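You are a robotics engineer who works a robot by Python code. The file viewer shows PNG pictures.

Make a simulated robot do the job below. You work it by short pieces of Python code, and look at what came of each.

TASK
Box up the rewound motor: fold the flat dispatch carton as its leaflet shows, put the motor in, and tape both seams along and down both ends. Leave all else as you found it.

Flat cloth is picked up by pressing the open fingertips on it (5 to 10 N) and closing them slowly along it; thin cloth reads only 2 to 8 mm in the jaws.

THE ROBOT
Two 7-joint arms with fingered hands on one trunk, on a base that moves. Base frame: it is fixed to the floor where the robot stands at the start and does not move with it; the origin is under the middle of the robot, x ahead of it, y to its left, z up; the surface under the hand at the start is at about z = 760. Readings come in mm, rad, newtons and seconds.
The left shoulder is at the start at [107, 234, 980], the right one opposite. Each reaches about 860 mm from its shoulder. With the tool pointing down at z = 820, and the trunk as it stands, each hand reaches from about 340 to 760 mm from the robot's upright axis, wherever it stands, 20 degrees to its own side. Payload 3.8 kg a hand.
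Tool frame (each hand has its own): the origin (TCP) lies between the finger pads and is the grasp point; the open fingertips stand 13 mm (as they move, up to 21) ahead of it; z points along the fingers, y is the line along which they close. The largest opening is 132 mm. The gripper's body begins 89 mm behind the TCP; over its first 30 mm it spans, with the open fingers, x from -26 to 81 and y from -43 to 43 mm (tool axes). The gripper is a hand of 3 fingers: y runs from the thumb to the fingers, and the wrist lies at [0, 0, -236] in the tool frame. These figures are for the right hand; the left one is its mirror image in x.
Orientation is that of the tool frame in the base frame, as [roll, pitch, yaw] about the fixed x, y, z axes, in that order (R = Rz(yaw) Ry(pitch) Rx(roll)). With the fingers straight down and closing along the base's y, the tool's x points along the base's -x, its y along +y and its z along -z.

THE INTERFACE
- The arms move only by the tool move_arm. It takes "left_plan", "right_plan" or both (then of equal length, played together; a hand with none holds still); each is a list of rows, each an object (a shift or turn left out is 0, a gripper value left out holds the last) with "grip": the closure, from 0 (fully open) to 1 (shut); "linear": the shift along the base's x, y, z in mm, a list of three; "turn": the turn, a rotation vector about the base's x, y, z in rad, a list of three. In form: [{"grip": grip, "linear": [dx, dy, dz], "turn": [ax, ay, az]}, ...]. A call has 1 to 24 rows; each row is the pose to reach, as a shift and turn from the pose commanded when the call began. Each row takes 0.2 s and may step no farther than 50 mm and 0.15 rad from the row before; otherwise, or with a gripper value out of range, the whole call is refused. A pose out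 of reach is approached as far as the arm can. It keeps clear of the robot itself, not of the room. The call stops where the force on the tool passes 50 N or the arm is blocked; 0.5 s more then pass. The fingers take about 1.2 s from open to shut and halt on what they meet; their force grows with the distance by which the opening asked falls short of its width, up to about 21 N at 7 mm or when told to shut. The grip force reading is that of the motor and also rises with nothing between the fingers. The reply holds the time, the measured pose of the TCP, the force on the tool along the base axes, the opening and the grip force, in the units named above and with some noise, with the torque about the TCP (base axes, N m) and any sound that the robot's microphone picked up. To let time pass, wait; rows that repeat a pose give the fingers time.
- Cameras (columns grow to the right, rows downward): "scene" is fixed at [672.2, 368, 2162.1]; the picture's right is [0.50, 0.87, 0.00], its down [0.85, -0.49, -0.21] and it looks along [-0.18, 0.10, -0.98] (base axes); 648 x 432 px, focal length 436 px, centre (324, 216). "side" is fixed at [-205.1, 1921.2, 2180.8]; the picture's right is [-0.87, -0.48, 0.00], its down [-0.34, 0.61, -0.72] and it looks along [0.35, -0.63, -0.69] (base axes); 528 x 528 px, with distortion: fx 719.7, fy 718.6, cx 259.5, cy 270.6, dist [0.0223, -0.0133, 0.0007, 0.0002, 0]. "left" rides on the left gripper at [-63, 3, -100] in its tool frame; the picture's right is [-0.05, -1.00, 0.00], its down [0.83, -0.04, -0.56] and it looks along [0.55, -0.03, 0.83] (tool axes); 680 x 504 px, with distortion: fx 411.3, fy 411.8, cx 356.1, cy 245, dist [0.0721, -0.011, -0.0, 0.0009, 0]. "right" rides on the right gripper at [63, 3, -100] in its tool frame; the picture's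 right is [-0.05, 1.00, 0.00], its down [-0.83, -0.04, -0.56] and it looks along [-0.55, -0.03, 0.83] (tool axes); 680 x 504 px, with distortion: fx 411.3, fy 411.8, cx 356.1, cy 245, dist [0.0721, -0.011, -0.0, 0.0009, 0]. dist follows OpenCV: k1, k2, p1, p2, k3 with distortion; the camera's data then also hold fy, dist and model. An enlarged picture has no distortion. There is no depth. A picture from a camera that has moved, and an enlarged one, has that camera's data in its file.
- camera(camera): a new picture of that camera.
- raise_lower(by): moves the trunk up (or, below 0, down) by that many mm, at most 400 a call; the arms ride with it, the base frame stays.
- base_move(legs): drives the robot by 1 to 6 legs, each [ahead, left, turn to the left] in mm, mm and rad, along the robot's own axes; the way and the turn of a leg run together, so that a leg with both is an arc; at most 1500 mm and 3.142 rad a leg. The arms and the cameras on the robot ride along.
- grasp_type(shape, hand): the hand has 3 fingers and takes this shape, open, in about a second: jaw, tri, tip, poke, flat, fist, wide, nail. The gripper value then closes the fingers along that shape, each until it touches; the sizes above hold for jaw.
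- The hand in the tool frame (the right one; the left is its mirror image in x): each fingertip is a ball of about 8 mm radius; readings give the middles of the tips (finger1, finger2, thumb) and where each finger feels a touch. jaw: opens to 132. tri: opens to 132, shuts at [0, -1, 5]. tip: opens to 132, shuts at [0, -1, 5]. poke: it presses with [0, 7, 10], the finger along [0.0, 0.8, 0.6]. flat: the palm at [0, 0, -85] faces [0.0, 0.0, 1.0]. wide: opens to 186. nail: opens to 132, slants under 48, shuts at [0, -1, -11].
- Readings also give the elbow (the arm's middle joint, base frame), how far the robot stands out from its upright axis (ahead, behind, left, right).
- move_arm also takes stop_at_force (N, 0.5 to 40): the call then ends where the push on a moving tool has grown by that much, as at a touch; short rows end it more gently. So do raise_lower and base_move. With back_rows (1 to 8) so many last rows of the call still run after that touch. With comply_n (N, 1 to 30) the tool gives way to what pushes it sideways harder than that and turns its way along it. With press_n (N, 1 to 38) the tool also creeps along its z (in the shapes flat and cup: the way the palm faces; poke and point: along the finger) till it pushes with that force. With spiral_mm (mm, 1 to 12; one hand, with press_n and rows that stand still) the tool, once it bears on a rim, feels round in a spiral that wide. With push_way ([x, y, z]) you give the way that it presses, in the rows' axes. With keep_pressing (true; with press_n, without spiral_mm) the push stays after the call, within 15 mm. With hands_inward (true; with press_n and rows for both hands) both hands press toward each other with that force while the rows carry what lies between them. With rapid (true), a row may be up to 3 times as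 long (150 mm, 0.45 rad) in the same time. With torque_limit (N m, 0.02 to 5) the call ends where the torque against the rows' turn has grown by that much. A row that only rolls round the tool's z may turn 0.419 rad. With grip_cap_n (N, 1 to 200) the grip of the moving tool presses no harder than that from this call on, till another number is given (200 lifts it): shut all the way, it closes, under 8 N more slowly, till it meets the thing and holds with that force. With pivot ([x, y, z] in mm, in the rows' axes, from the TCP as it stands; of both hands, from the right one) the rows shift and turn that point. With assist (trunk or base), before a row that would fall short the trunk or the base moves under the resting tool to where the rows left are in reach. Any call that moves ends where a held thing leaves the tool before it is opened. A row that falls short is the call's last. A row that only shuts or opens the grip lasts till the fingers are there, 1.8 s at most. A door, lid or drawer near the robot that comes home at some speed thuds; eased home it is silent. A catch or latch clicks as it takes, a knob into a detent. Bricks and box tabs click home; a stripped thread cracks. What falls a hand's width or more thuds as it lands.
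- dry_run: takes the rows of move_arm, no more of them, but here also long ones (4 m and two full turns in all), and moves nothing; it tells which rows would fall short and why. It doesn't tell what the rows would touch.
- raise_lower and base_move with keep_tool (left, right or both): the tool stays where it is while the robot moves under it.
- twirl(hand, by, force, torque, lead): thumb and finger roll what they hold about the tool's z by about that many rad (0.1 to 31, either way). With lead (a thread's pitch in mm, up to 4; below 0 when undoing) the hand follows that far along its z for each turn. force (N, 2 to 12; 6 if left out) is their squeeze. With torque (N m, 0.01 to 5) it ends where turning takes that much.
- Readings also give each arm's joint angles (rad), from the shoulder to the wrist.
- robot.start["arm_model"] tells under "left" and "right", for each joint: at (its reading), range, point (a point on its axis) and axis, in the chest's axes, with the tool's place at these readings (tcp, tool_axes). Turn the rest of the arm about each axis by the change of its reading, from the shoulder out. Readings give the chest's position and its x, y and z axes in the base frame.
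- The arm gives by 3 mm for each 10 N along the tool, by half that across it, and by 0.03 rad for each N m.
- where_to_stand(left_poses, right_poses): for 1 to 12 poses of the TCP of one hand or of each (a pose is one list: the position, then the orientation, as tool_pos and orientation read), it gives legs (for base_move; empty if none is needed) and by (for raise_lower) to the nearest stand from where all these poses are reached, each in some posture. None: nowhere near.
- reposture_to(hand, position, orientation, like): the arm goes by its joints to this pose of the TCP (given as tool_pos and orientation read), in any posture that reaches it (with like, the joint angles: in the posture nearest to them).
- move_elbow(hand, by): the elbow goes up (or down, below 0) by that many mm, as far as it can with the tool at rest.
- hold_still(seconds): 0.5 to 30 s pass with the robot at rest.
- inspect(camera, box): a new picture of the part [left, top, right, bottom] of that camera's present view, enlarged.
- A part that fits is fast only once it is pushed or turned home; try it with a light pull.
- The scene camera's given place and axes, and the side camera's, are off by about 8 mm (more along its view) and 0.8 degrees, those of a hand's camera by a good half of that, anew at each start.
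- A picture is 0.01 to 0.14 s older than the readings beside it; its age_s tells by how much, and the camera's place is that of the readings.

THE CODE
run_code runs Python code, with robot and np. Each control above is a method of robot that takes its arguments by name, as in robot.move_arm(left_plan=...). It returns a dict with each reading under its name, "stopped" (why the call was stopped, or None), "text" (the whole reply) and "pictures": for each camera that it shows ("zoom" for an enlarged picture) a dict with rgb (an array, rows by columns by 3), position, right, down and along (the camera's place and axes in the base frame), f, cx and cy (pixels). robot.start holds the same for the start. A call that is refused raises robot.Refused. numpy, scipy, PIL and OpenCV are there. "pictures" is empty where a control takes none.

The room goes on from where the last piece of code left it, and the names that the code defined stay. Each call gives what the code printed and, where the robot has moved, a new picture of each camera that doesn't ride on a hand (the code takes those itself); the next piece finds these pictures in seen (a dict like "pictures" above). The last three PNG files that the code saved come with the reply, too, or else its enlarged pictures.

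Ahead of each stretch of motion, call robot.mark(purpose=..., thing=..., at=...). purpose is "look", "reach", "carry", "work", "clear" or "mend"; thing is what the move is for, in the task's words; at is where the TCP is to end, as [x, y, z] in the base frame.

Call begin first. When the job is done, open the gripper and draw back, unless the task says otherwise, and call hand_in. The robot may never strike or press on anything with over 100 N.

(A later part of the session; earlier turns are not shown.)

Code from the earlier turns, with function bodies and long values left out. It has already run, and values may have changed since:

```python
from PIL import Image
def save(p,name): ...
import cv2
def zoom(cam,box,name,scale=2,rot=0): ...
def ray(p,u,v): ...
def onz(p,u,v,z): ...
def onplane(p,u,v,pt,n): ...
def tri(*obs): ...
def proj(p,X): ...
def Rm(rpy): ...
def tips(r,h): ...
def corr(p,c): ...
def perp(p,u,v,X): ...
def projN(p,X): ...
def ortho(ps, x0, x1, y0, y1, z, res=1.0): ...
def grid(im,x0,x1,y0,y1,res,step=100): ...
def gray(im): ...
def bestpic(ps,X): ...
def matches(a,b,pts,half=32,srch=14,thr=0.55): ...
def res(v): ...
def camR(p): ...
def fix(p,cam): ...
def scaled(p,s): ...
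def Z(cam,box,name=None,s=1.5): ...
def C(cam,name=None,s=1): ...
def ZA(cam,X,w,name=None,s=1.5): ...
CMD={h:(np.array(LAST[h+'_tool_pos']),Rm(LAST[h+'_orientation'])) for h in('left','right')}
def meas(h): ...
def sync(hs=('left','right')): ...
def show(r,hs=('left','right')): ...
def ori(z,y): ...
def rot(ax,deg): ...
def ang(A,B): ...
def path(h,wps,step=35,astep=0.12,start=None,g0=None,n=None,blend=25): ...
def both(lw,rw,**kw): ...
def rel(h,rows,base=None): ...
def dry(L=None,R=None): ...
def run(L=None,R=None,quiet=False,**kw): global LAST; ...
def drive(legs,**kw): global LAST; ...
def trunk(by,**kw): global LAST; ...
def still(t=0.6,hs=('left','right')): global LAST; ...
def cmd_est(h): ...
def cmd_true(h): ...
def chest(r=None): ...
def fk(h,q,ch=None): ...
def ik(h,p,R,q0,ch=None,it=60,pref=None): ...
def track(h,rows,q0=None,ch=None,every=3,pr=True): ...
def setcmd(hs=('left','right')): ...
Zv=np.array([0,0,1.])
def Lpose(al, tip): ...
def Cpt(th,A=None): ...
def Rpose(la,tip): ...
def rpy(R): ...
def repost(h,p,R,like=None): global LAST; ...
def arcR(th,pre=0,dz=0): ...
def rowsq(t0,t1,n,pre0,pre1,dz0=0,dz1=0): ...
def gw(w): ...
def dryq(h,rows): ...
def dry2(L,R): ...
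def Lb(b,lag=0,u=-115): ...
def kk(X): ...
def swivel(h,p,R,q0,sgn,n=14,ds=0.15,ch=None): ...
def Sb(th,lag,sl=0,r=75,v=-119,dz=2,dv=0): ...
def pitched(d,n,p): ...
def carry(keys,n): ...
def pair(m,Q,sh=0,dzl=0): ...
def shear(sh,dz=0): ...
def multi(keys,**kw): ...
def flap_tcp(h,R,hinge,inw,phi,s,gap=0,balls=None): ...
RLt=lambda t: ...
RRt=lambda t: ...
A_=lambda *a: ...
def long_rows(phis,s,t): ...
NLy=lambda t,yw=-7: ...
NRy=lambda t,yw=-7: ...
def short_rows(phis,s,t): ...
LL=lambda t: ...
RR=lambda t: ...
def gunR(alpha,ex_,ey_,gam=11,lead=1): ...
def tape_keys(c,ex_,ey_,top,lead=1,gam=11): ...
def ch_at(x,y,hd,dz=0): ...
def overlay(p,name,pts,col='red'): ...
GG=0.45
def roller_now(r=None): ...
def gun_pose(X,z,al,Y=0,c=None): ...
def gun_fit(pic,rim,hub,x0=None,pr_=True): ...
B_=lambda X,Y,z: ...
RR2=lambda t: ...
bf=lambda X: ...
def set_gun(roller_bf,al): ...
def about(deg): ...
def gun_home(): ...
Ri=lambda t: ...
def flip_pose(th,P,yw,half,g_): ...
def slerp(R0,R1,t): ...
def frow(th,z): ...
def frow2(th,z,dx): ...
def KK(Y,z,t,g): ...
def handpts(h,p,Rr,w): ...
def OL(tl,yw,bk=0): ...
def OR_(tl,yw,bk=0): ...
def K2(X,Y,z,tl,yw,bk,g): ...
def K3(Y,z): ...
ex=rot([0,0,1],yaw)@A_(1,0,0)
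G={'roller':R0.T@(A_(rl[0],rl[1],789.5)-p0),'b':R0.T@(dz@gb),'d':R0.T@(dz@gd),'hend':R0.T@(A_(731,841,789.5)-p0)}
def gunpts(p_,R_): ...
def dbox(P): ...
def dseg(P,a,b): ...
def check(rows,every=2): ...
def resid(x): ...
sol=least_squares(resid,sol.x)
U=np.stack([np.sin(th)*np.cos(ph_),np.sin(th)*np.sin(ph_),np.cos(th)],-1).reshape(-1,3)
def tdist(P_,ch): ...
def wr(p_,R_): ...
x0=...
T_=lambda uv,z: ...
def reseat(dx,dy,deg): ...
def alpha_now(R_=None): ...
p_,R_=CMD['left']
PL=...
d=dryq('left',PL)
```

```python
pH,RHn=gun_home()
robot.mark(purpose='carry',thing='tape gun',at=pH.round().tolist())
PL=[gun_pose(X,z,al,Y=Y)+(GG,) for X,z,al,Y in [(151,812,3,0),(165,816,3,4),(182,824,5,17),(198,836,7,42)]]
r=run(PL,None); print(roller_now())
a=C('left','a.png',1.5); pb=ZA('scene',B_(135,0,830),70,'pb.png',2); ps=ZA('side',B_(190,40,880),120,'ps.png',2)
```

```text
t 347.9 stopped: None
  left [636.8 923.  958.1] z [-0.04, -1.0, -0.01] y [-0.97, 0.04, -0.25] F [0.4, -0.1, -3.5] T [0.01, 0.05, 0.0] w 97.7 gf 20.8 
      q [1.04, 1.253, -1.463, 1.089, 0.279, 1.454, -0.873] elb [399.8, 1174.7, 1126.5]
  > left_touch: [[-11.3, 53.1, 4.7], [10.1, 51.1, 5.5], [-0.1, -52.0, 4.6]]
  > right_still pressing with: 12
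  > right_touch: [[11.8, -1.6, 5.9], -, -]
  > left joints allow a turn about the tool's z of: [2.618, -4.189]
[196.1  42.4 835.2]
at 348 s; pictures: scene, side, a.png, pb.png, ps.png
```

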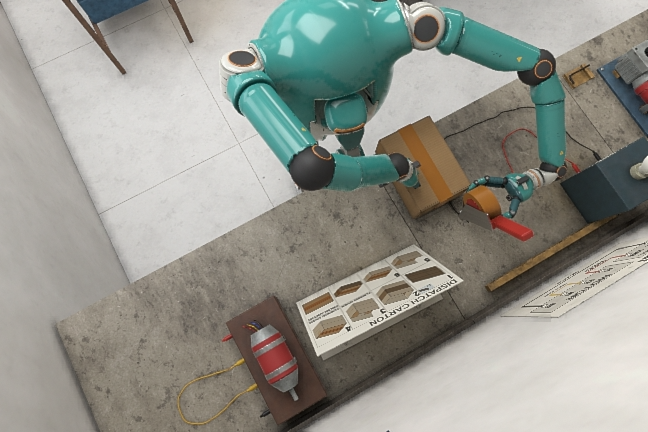

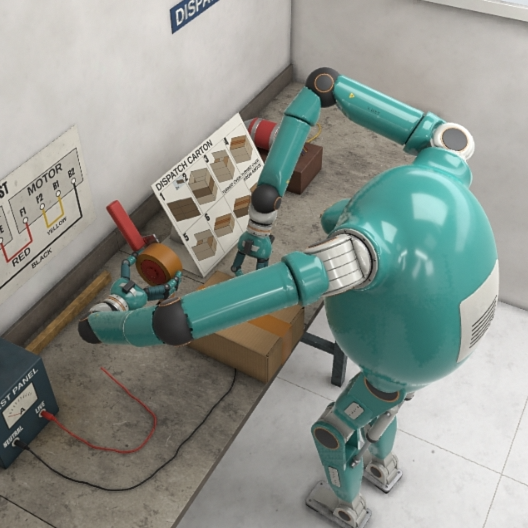

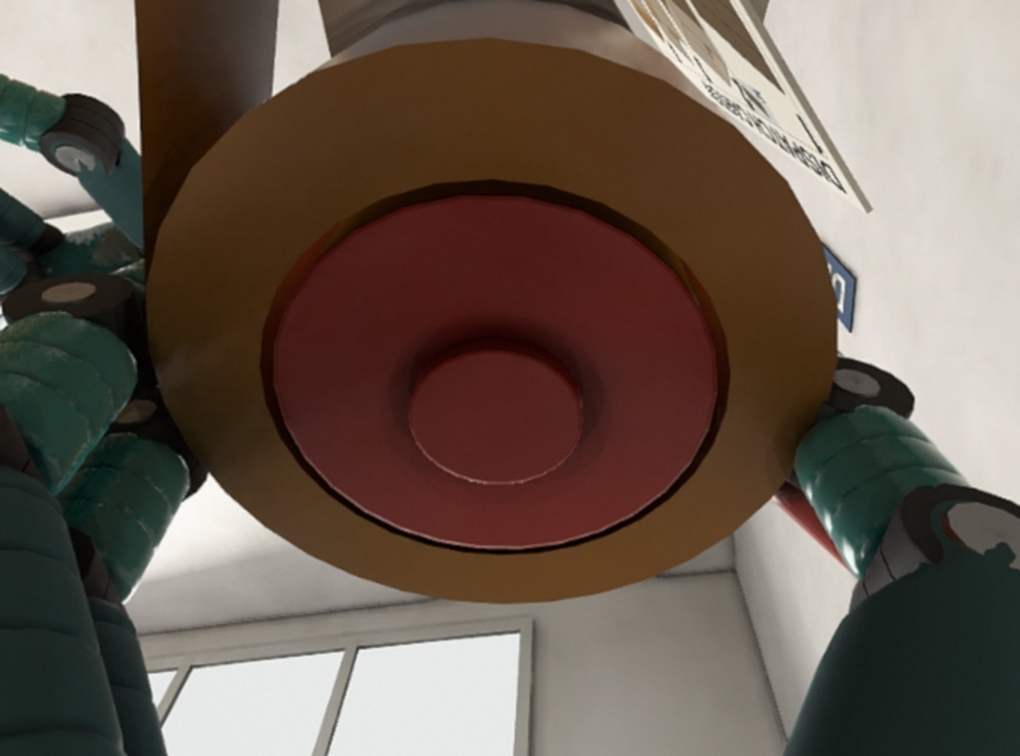

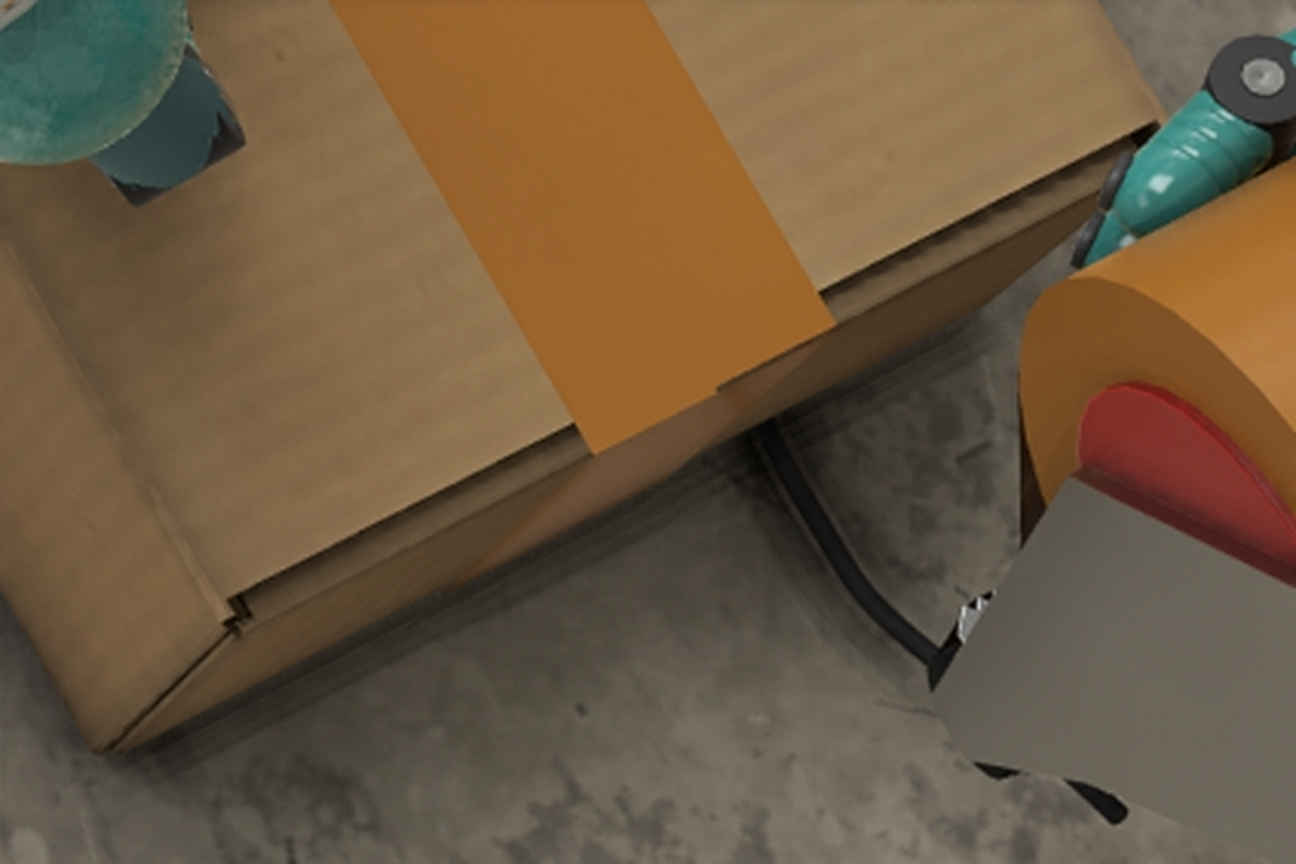

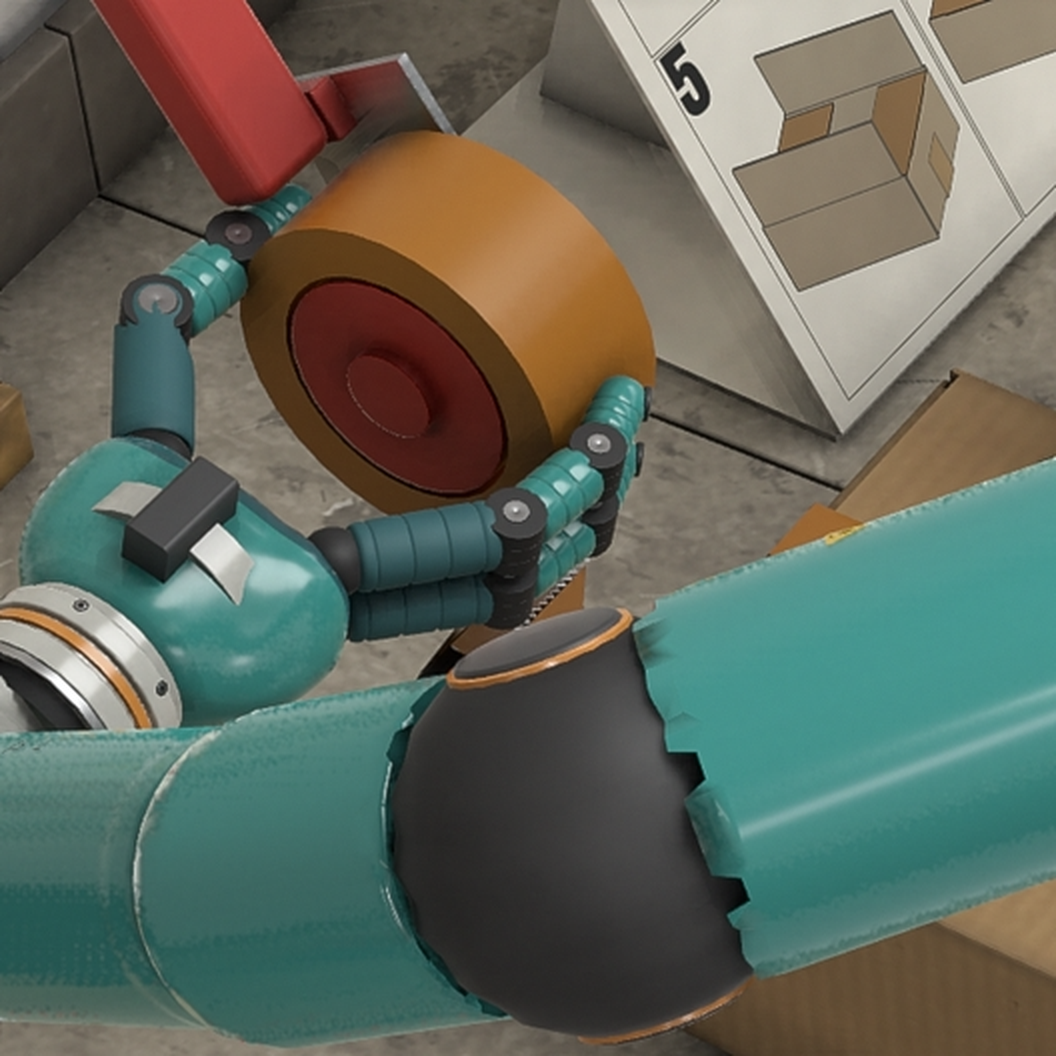

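```python
x3=gun_fit(a,[(147,305),(837,325),(487,38),(505,603),(255,107),(725,108),(215,480),(765,502)],[(408,414),(582,419),(495,349),(496,484)])
p_,R_=meas('left'); dy=np.mean([T_((318,0),31)[1]-34.9,T_((135,0),-19)[1]-38.9]); dx0,dy0=(x3-x0)[:2]; deg=-np.degrees((dy-dy0)/57); print(dx0,dy0,deg)
reseat(dx0,dy0,deg); pH,RHn=gun_home(); print(pH.round(1),(pH+RHn@G['roll']).round(1))
c0,A0=chest(); EC=c0+A0@A_(sol.x[0],0,sol.x[1]); EP=EC+(U*sol.x[2:])@A0.T
Ra_=CMD['left'][1]; Ri=lambda t: slerp(Ra_,RHn,t)
PL=path('left',[((660,965,962),Ri(0.25),GG),((676,1005,925),Ri(0.62),GG),((pH[0],pH[1],860),Ri(0.97),GG),(pH+Zv*22,RHn,GG),(pH+Zv*10,RHn,GG)],step=28,astep=0.10)
check(PL); print([int(gunpts(x[0],x[1])[:,0].max()) for x in PL])
setcmd(['right'])
RE=rot([0,0,1],35)@RR2(14)
PR=path('right',[(B_(25,-66,905),RR2(26),1.0),(A_(450,740,945),slerp(RR2(26),RE,0.5),0.6),(A_(440,590,960),RE,0.0)],n=len(PL))
print(len(PL),dry2(PL,PR))
```

```text
centre [ -6.6  -2.5 -21. ] tilt [-0.7  0.2] rms 0.54
-3.7470243303495985 -2.002949955484225 -2.013343491669516
[ 676.  1018.7  794.3] [ 680.6 1021.6  789.5]
0 [642. 933. 960.] [1.1, 1.3, -1.5, 1.1, 0.2, 1.4, -0.8] 0 | trunk 360 box 65 hbox 57 zmin 820 rhand 171 upper 336 fore 215
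2 [654. 954. 961.] [1.2, 1.3, -1.5, 1.0, 0.0, 1.4, -0.8] 0 | trunk 376 box 70 hbox 72 zmin 820 rhand 192 upper 337 fore 215
4 [662. 971. 957.] [1.2, 1.3, -1.5, 1.0, -0.2, 1.4, -0.7] 0 | trunk 390 box 72 hbox 74 zmin 820 rhand 210 upper 341 fore 216
6 [668. 984. 944.] [1.3, 1.3, -1.5, 1.0, -0.3, 1.4, -0.7] 0 | trunk 402 box 69 hbox 76 zmin 817 rhand 217 upper 351 fore 218
8 [673. 997. 932.] [1.4, 1.3, -1.6, 1.1, -0.5, 1.3, -0.6] 0 | trunk 416 box 70 hbox 78 zmin 818 rhand 228 upper 362 fore 219
10 [ 676. 1007.  916.] [1.4, 1.3, -1.6, 1.2, -0.7, 1.2, -0.5] 0 | trunk 427 box 68 hbox 81 zmin 819 rhand 233 upper 376 fore 219
12 [ 676. 1012.  893.] [1.5, 1.3, -1.6, 1.3, -1.0, 1.2, -0.4] 0 | trunk 435 box 67 hbox 82 zmin 818 rhand 238 upper 391 fore 219
14 [ 676. 1016.  871.] [1.5, 1.3, -1.7, 1.4, -1.2, 1.1, -0.2] 0 | trunk 440 box 70 hbox 90 zmin 820 rhand 248 upper 401 fore 219
16 [ 676. 1019.  832.] [1.5, 1.2, -1.7, 1.4, -1.4, 1.1, -0.1] 0 | trunk 446 box 73 hbox 92 zmin 797 rhand 251 upper 409 fore 219
17 [ 676. 1019.  804.] [1.4, 1.2, -1.7, 1.3, -1.4, 1.1, -0.1] 0 | trunk 452 box 73 hbox 84 zmin 772 rhand 256 upper 415 fore 219
[771, 773, 776, 777, 777, 775, 773, 772, 770, 768, 765, 760, 756, 752, 748, 745, 744, 743]
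18 ['every row is in reach']
at 348 s; pictures: scene, side
```

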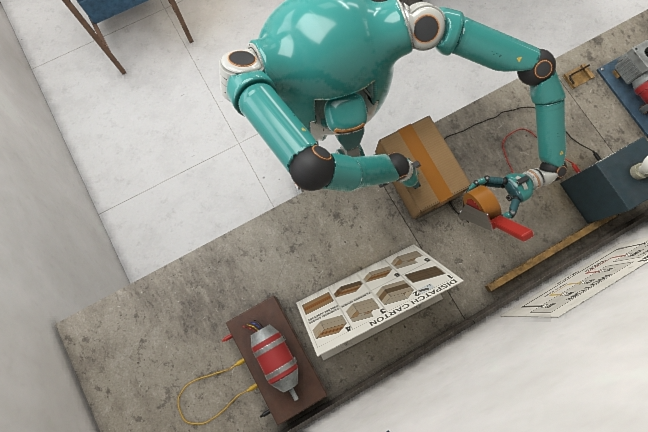

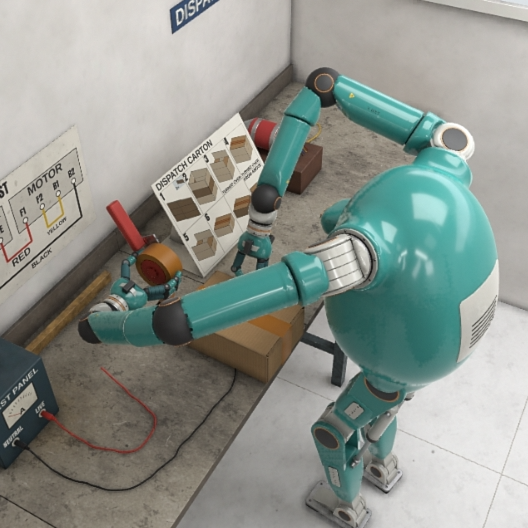

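```python
robot.mark(purpose='carry',thing='tape gun',at=pH.round().tolist())
r=run(PL,PR)
if not r['stopped']:
    r=run([(pH+Zv*z,RHn,GG) for z in (6,2,-1,-4)],None,stop_at_force=5)
a=C('left','a.png',1.5); pgs=ZA('side',A_(715,990,790),190,'pgs.png',2); pg=ZA('scene',A_(715,990,790),130,'pg.png',2)
```

```text
t 352.7 stopped: None
  left [ 675.9 1018.2  804.2] z [-0.0, 0.0, -1.0] y [-0.79, 0.61, 0.0] F [-0.5, 0.1, -4.1] T [0.04, 0.04, -0.01] w 98.0 gf 20.7 
      q [1.637, 1.152, -2.07, 1.346, -1.168, 0.887, -0.145] elb [457.7, 1109.9, 1220.9]
  right [441.3 590.  960.1] z [-0.13, 0.2, -0.97] y [-0.84, -0.55, 0.0] F [1.1, 0.6, 0.5] T [0.01, 0.01, 0.01] w 132.2 gf 0.1 
      q [2.025, 0.941, -1.829, 2.033, -1.093, 0.984, 0.504] elb [347.3, 302.4, 1315.2]
  > left_touch: [[-11.2, 52.5, 4.7], [10.1, 51.1, 5.1], [0.0, -52.4, 4.5]]
  > left joints allow a turn about the tool's z of: [2.793, -3.316]
  > right joints allow a turn about the tool's z of: [3.316, -3.665]
t 354.2 stopped: stopped in row 4 (left hand): the force on the tool changed by as much as was asked; the commanded pose now lies on the row's line, as far along as the tool got
  left [ 675.7 1018.3  795.1] z [-0.0, 0.0, -1.0] y [-0.79, 0.61, 0.01] F [-0.1, 1.1, -1.7] T [0.07, 0.07, 0.0] w 97.8 gf 21.1 
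      q [1.614, 1.138, -2.063, 1.326, -1.168, 0.874, -0.15] elb [456.9, 1107.9, 1214.0]
  > left_touch: [[-10.5, 53.0, 4.6], [10.2, 50.9, 5.0], [0.3, -51.7, 3.8]]
  > left joints allow a turn about the tool's z of: [2.793, -3.316]
  > stopped in row 4 (left hand): the force on the tool changed by as much as was asked; the commanded pose now lies on the row's line, as far along as the tool got
at 354 s; pictures: scene, side, a.png, pgs.png, pg.png
```

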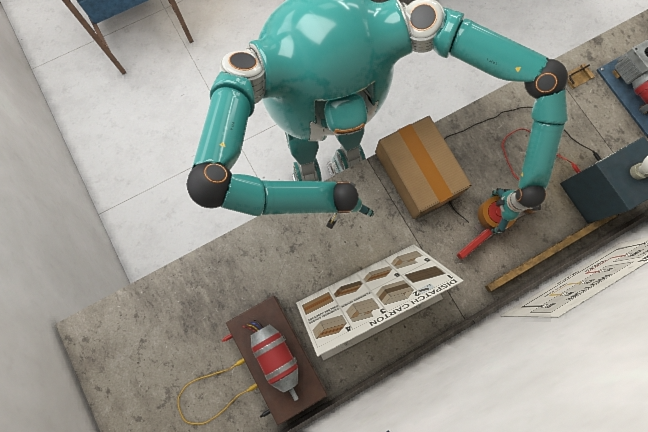

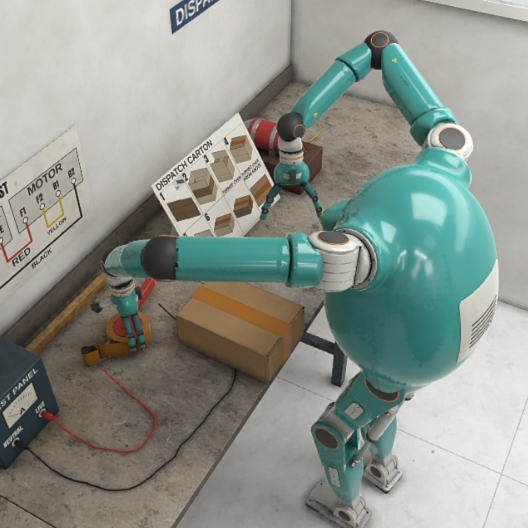

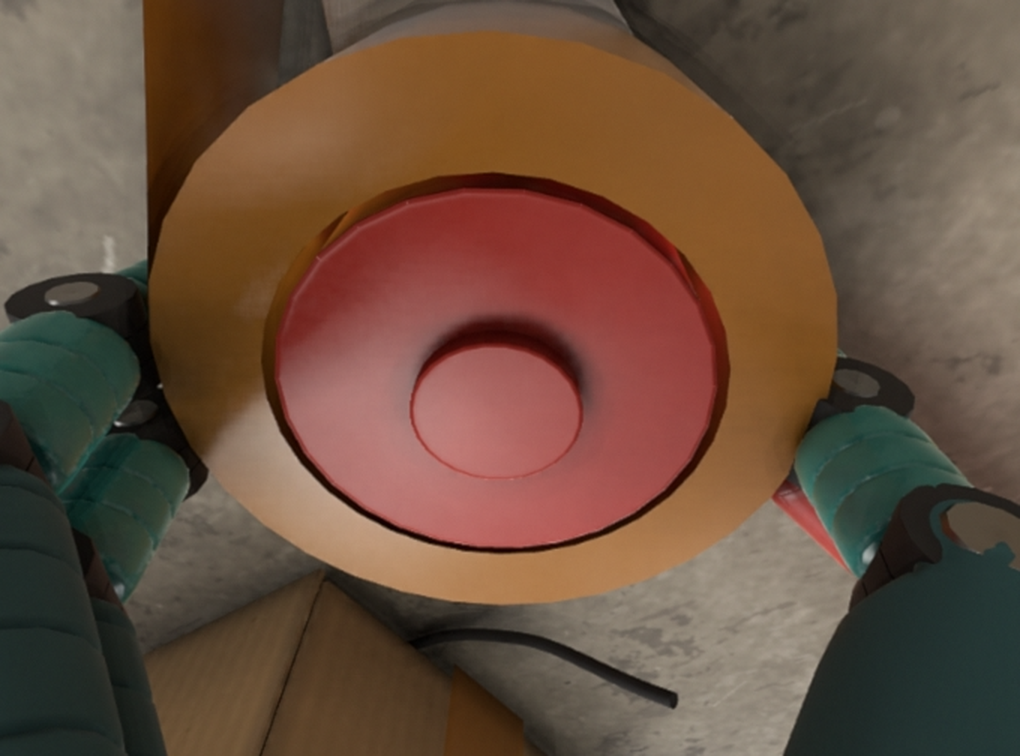

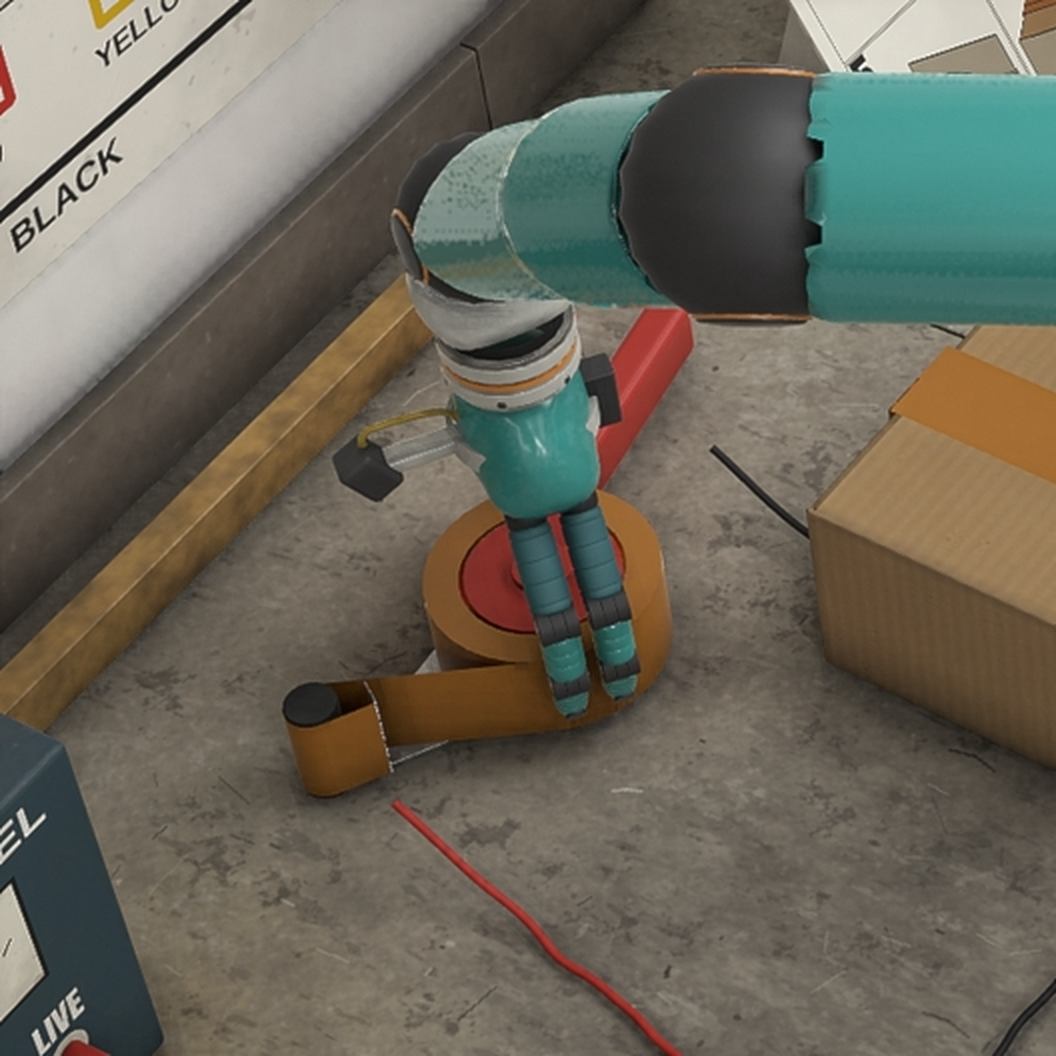

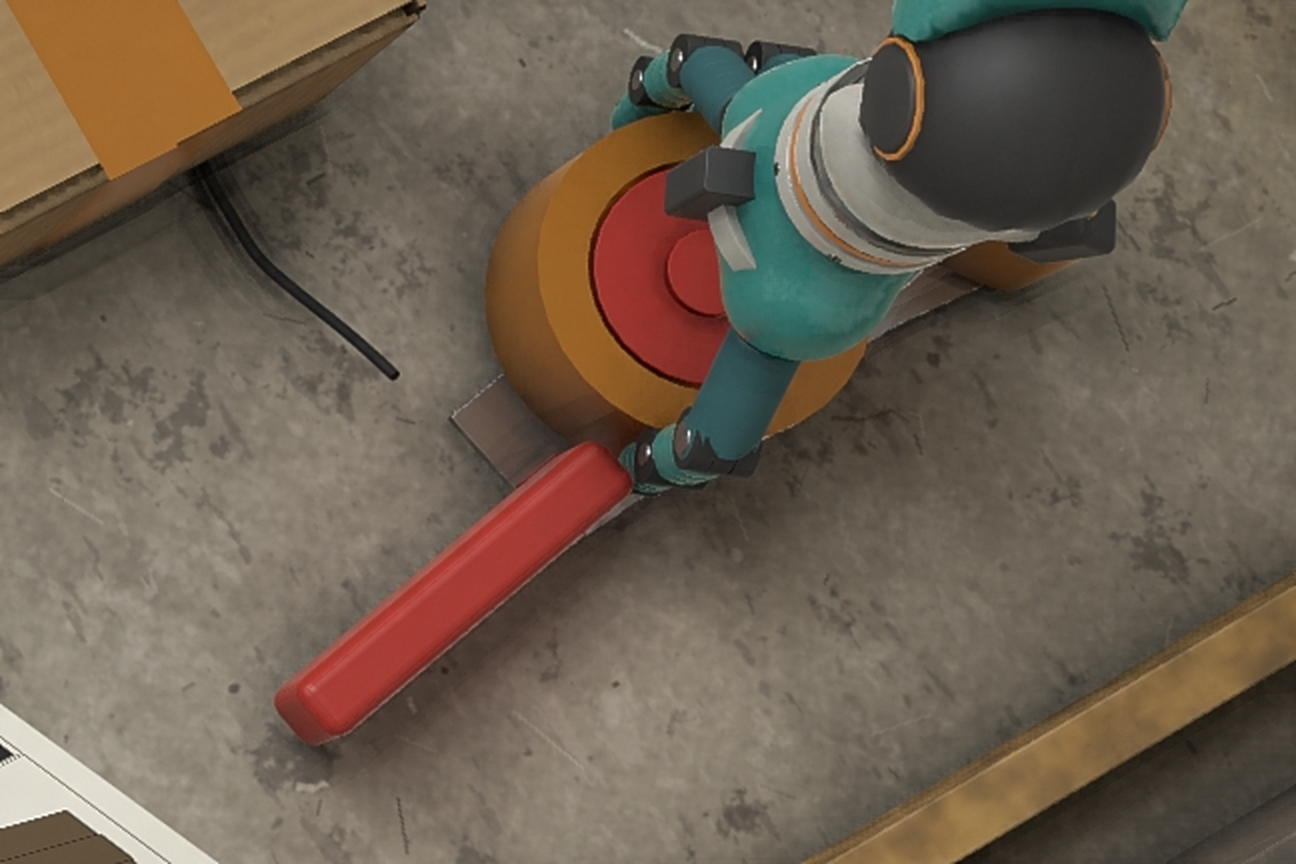

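```python
setcmd(['left']); pc=CMD['left'][0].copy(); Rc_=CMD['left'][1]; sh=-Rc_[:,0]*5
end=A_(600,1090,960)
robot.mark(purpose='clear',thing='tape gun',at=end.tolist())
PL=[(pc,Rc_,0.2),(pc+sh*0.5,Rc_,0.1),(pc+sh,Rc_,0.0),(pc+sh+Zv*8,Rc_,0.0)]+path('left',[(pc+sh+Zv*65,Rc_,0),(A_(655,1045,915),Rc_,0),(end,Rc_,0)],start=(pc+sh+Zv*8,Rc_),g0=0,step=32)
d=dryq('left',PL); print(d)
if d=='every row is in reach':
    r=run(PL,None)
a=C('left','a.png',1.5); p=C('scene','s0.png',2); q=C('side','s1.png',2)
```

```text
every row is in reach
t 357.5 stopped: None
  left [ 599.1 1089.9  960.4] z [-0.0, 0.01, -1.0] y [-0.79, 0.61, 0.0] F [-0.5, 1.1, -0.9] T [-0.01, -0.01, 0.02] w 131.4 gf 0.0 
      q [1.979, 1.642, -2.08, 1.745, -1.274, 1.199, -0.143] elb [340.3, 1198.9, 1298.5]
  > left joints allow a turn about the tool's z of: [2.793, -3.142]
at 358 s; pictures: scene, side, a.png, s0.png, s1.png
```

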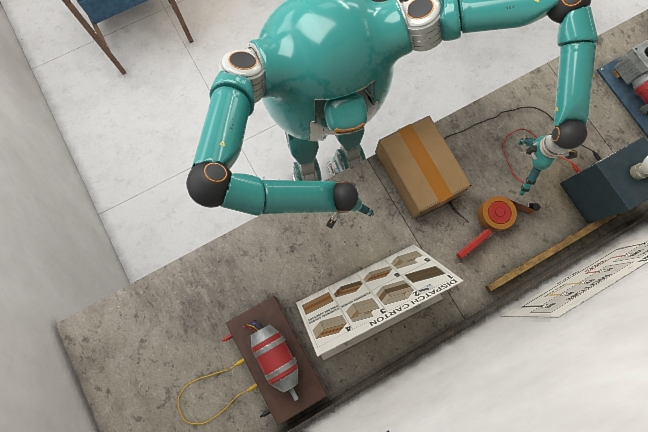

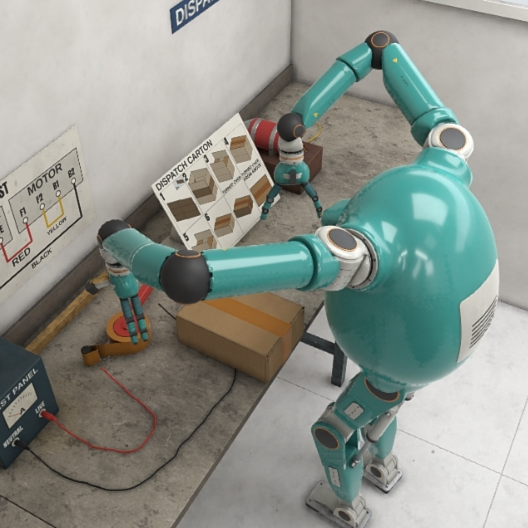

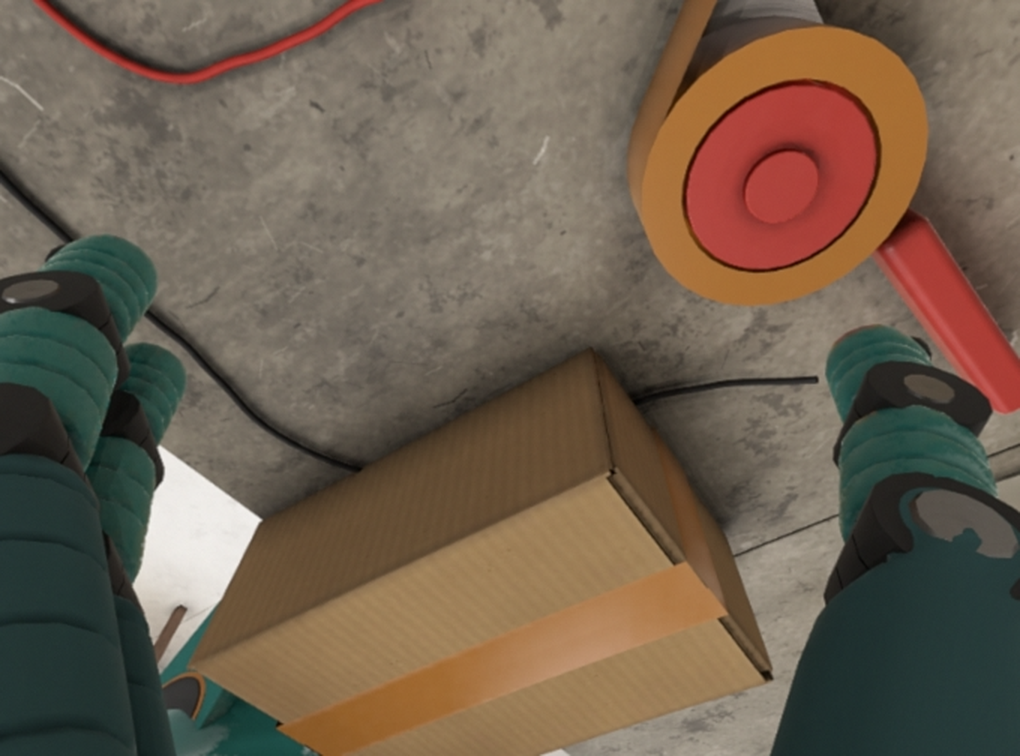

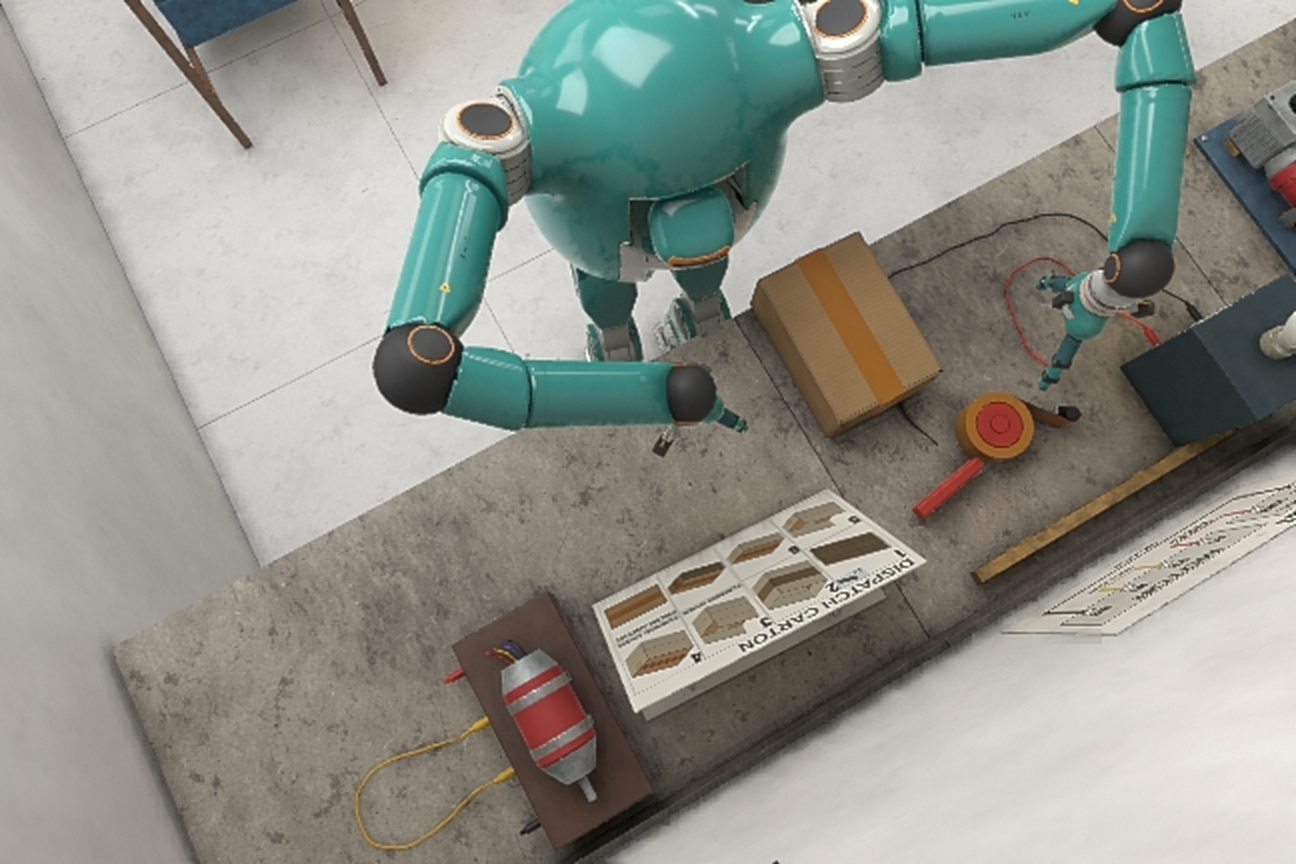

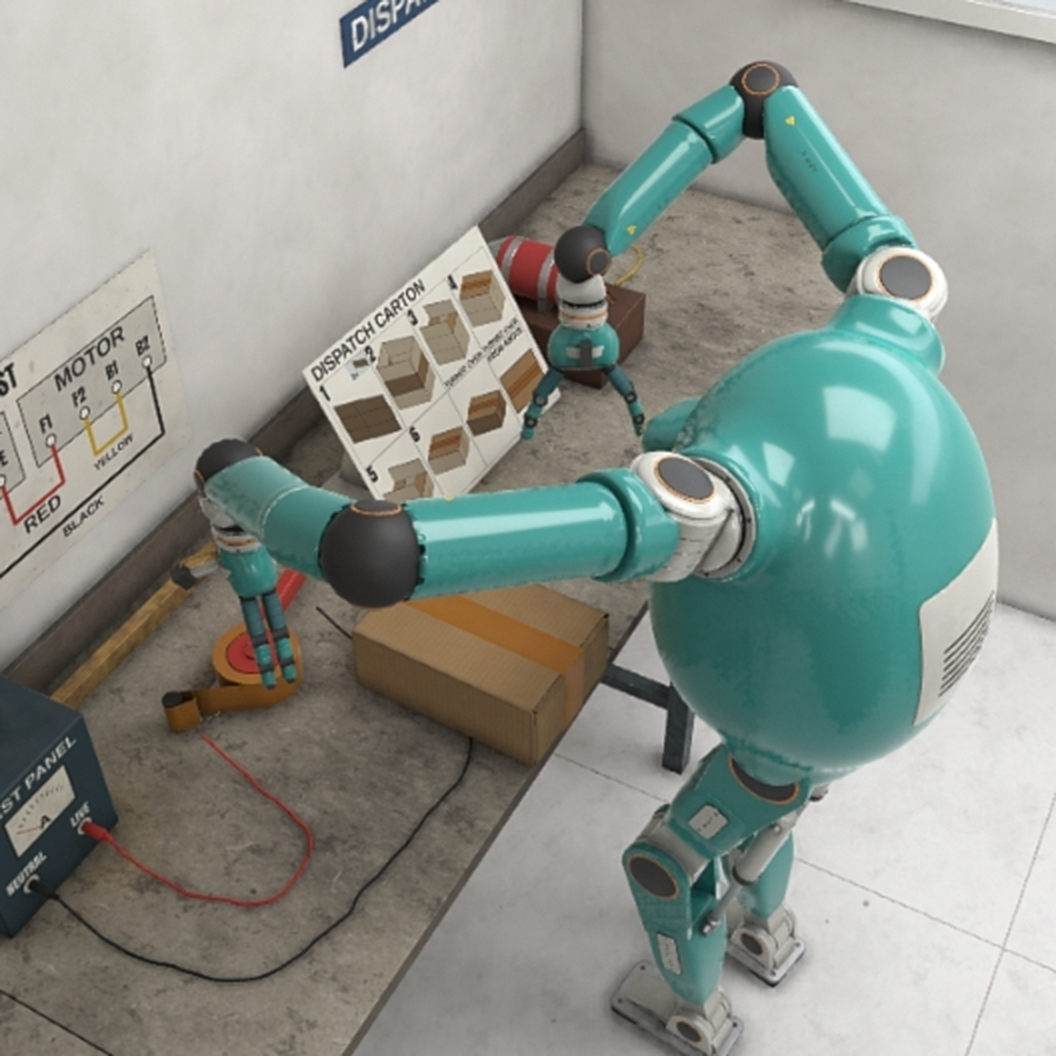

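```python
r=still(4.0)
s0=np.asarray(robot.start['pictures']['scene']['rgb']).astype(np.uint8); s1=np.asarray(robot.camera(camera='scene')['pictures']['scene']['rgb']).astype(np.uint8)
cmp_=np.vstack([cv2.resize(s0[60:],None,fx=1.6,fy=1.6),cv2.resize(s1[60:],None,fx=1.6,fy=1.6)]); Image.fromarray(cmp_).save('cmp.png')
pb=ZA('scene',B_(0,0,850),150,'pb.png',2); z2=Z('left',[330,210,570,388],'z2.png',1.5)
print('gun hub',onz(a,781,186,817.8).round(1))
```

```text
t 361.5 stopped: None
  left [ 599.5 1089.6  960.4] z [-0.0, 0.01, -1.0] y [-0.79, 0.61, 0.01] F [-0.3, 0.0, 0.5] T [0.03, -0.04, 0.02] w 131.4 gf 0.0 
      q [1.979, 1.641, -2.08, 1.742, -1.272, 1.201, -0.143] elb [344.9, 1200.3, 1299.3]
  right [441.1 589.9 960.1] z [-0.13, 0.2, -0.97] y [-0.84, -0.55, 0.0] F [0.7, -0.8, 0.4] T [0.03, 0.01, -0.02] w 132.2 gf 0.1 
      q [2.023, 0.939, -1.829, 2.032, -1.093, 0.983, 0.503] elb [348.1, 299.1, 1318.9]
  > left_mean force: [0.2, -0.05, -0.2]
  > right_mean force: [0.02, -0.09, 0.14]
gun hub [ 679.3 1022.   817.8]
at 362 s; pictures: scene, side, cmp.png, pb.png, z2.png
```

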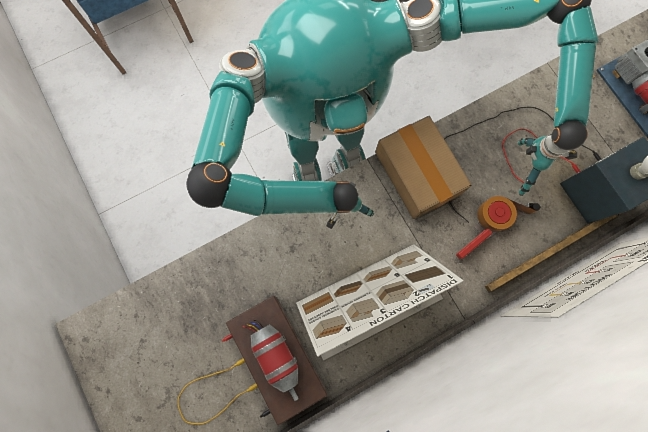

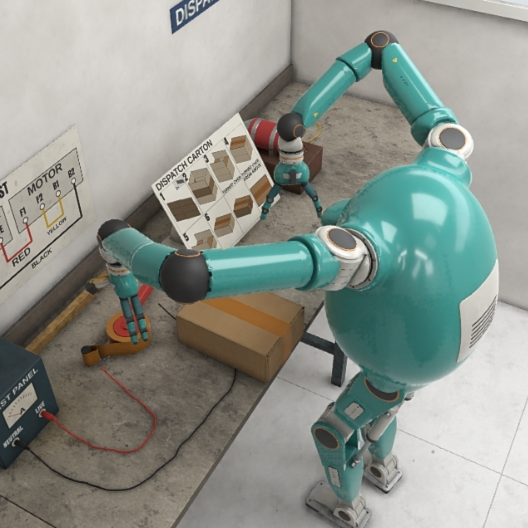

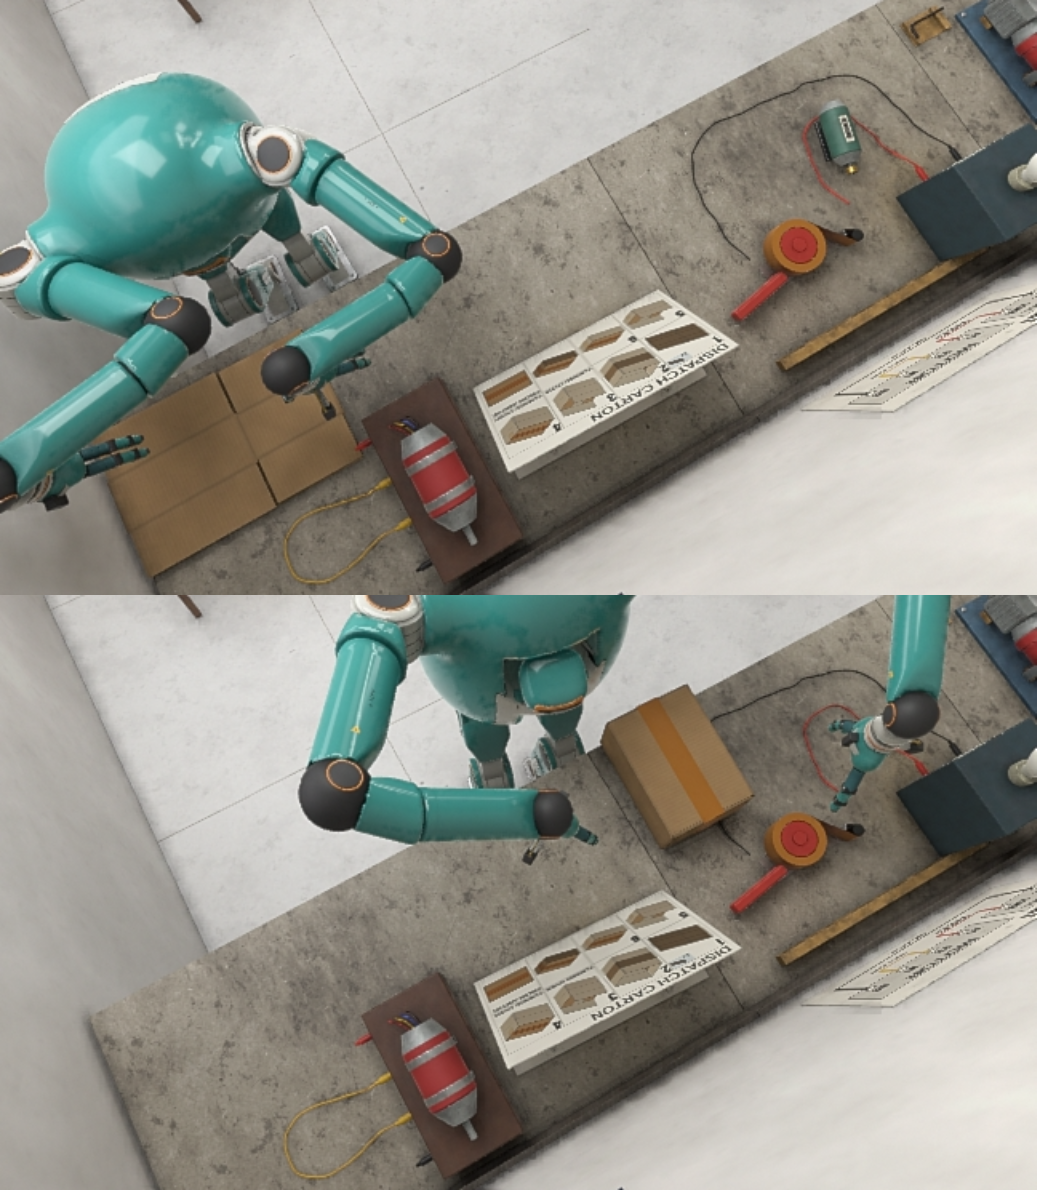

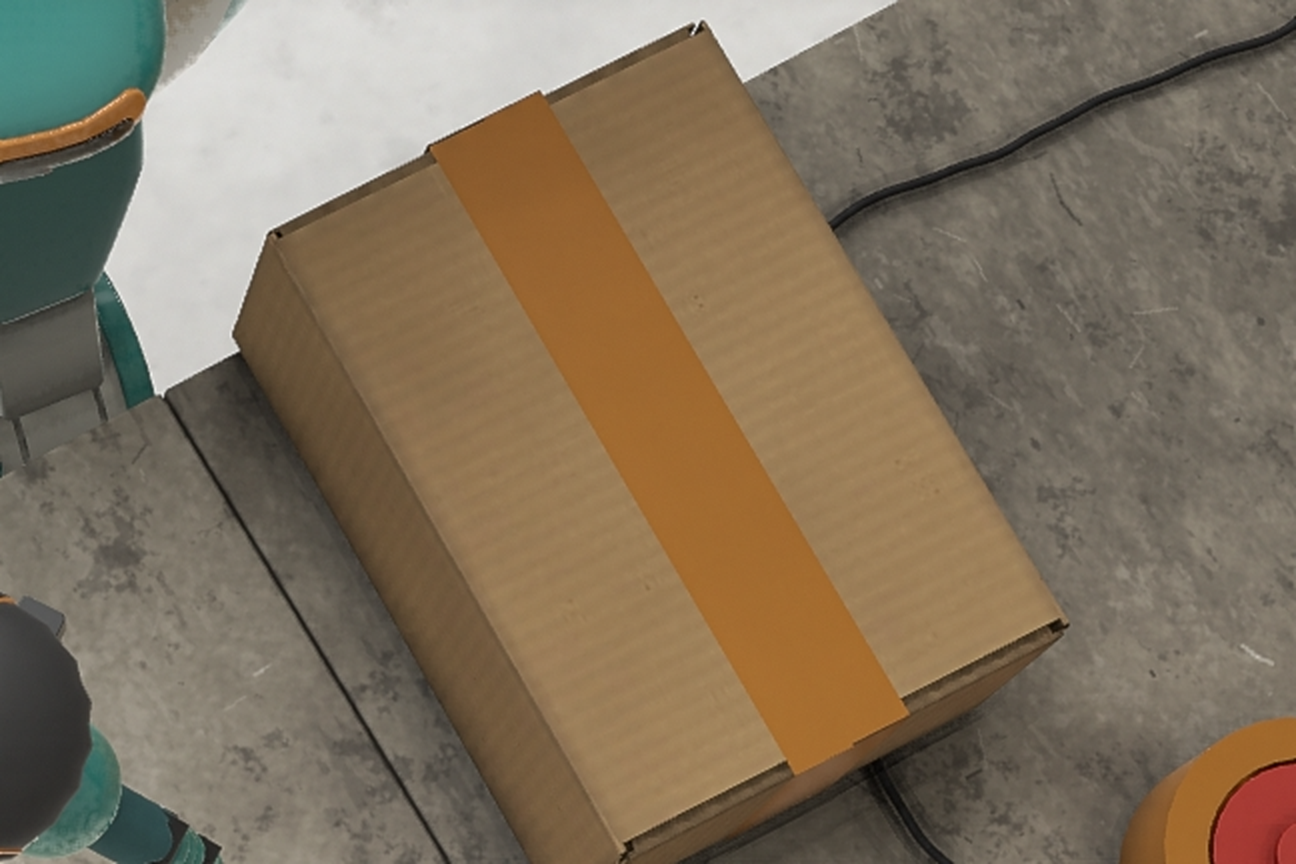

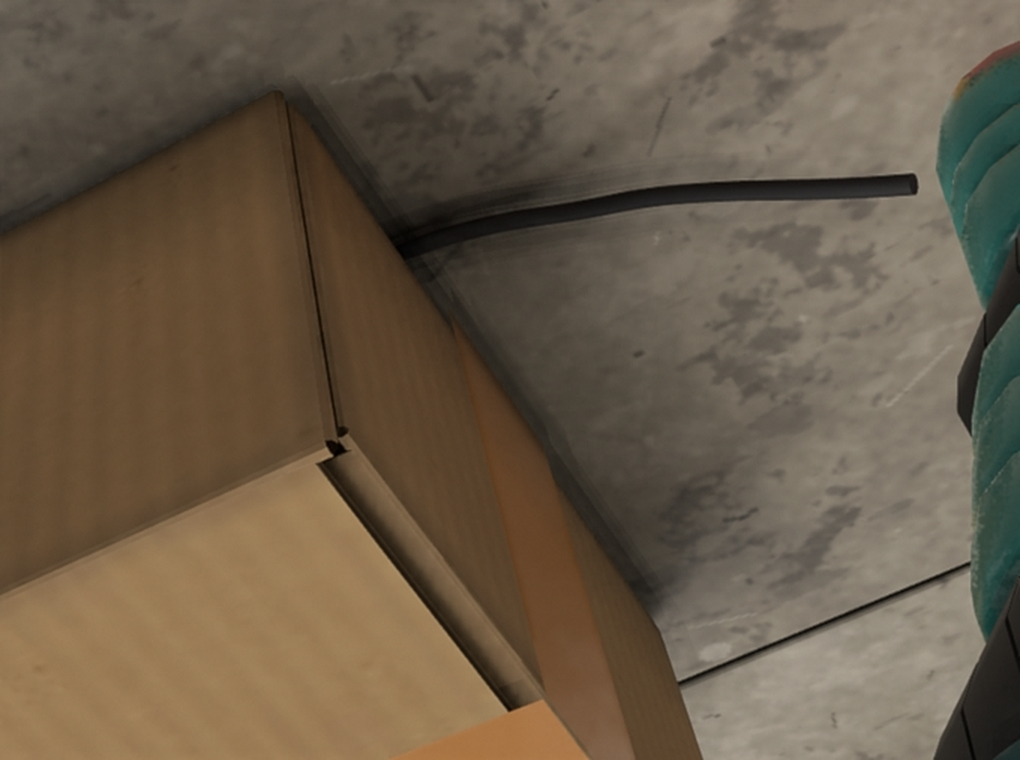

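Request:
hand_in()

```text
Handed in.
```

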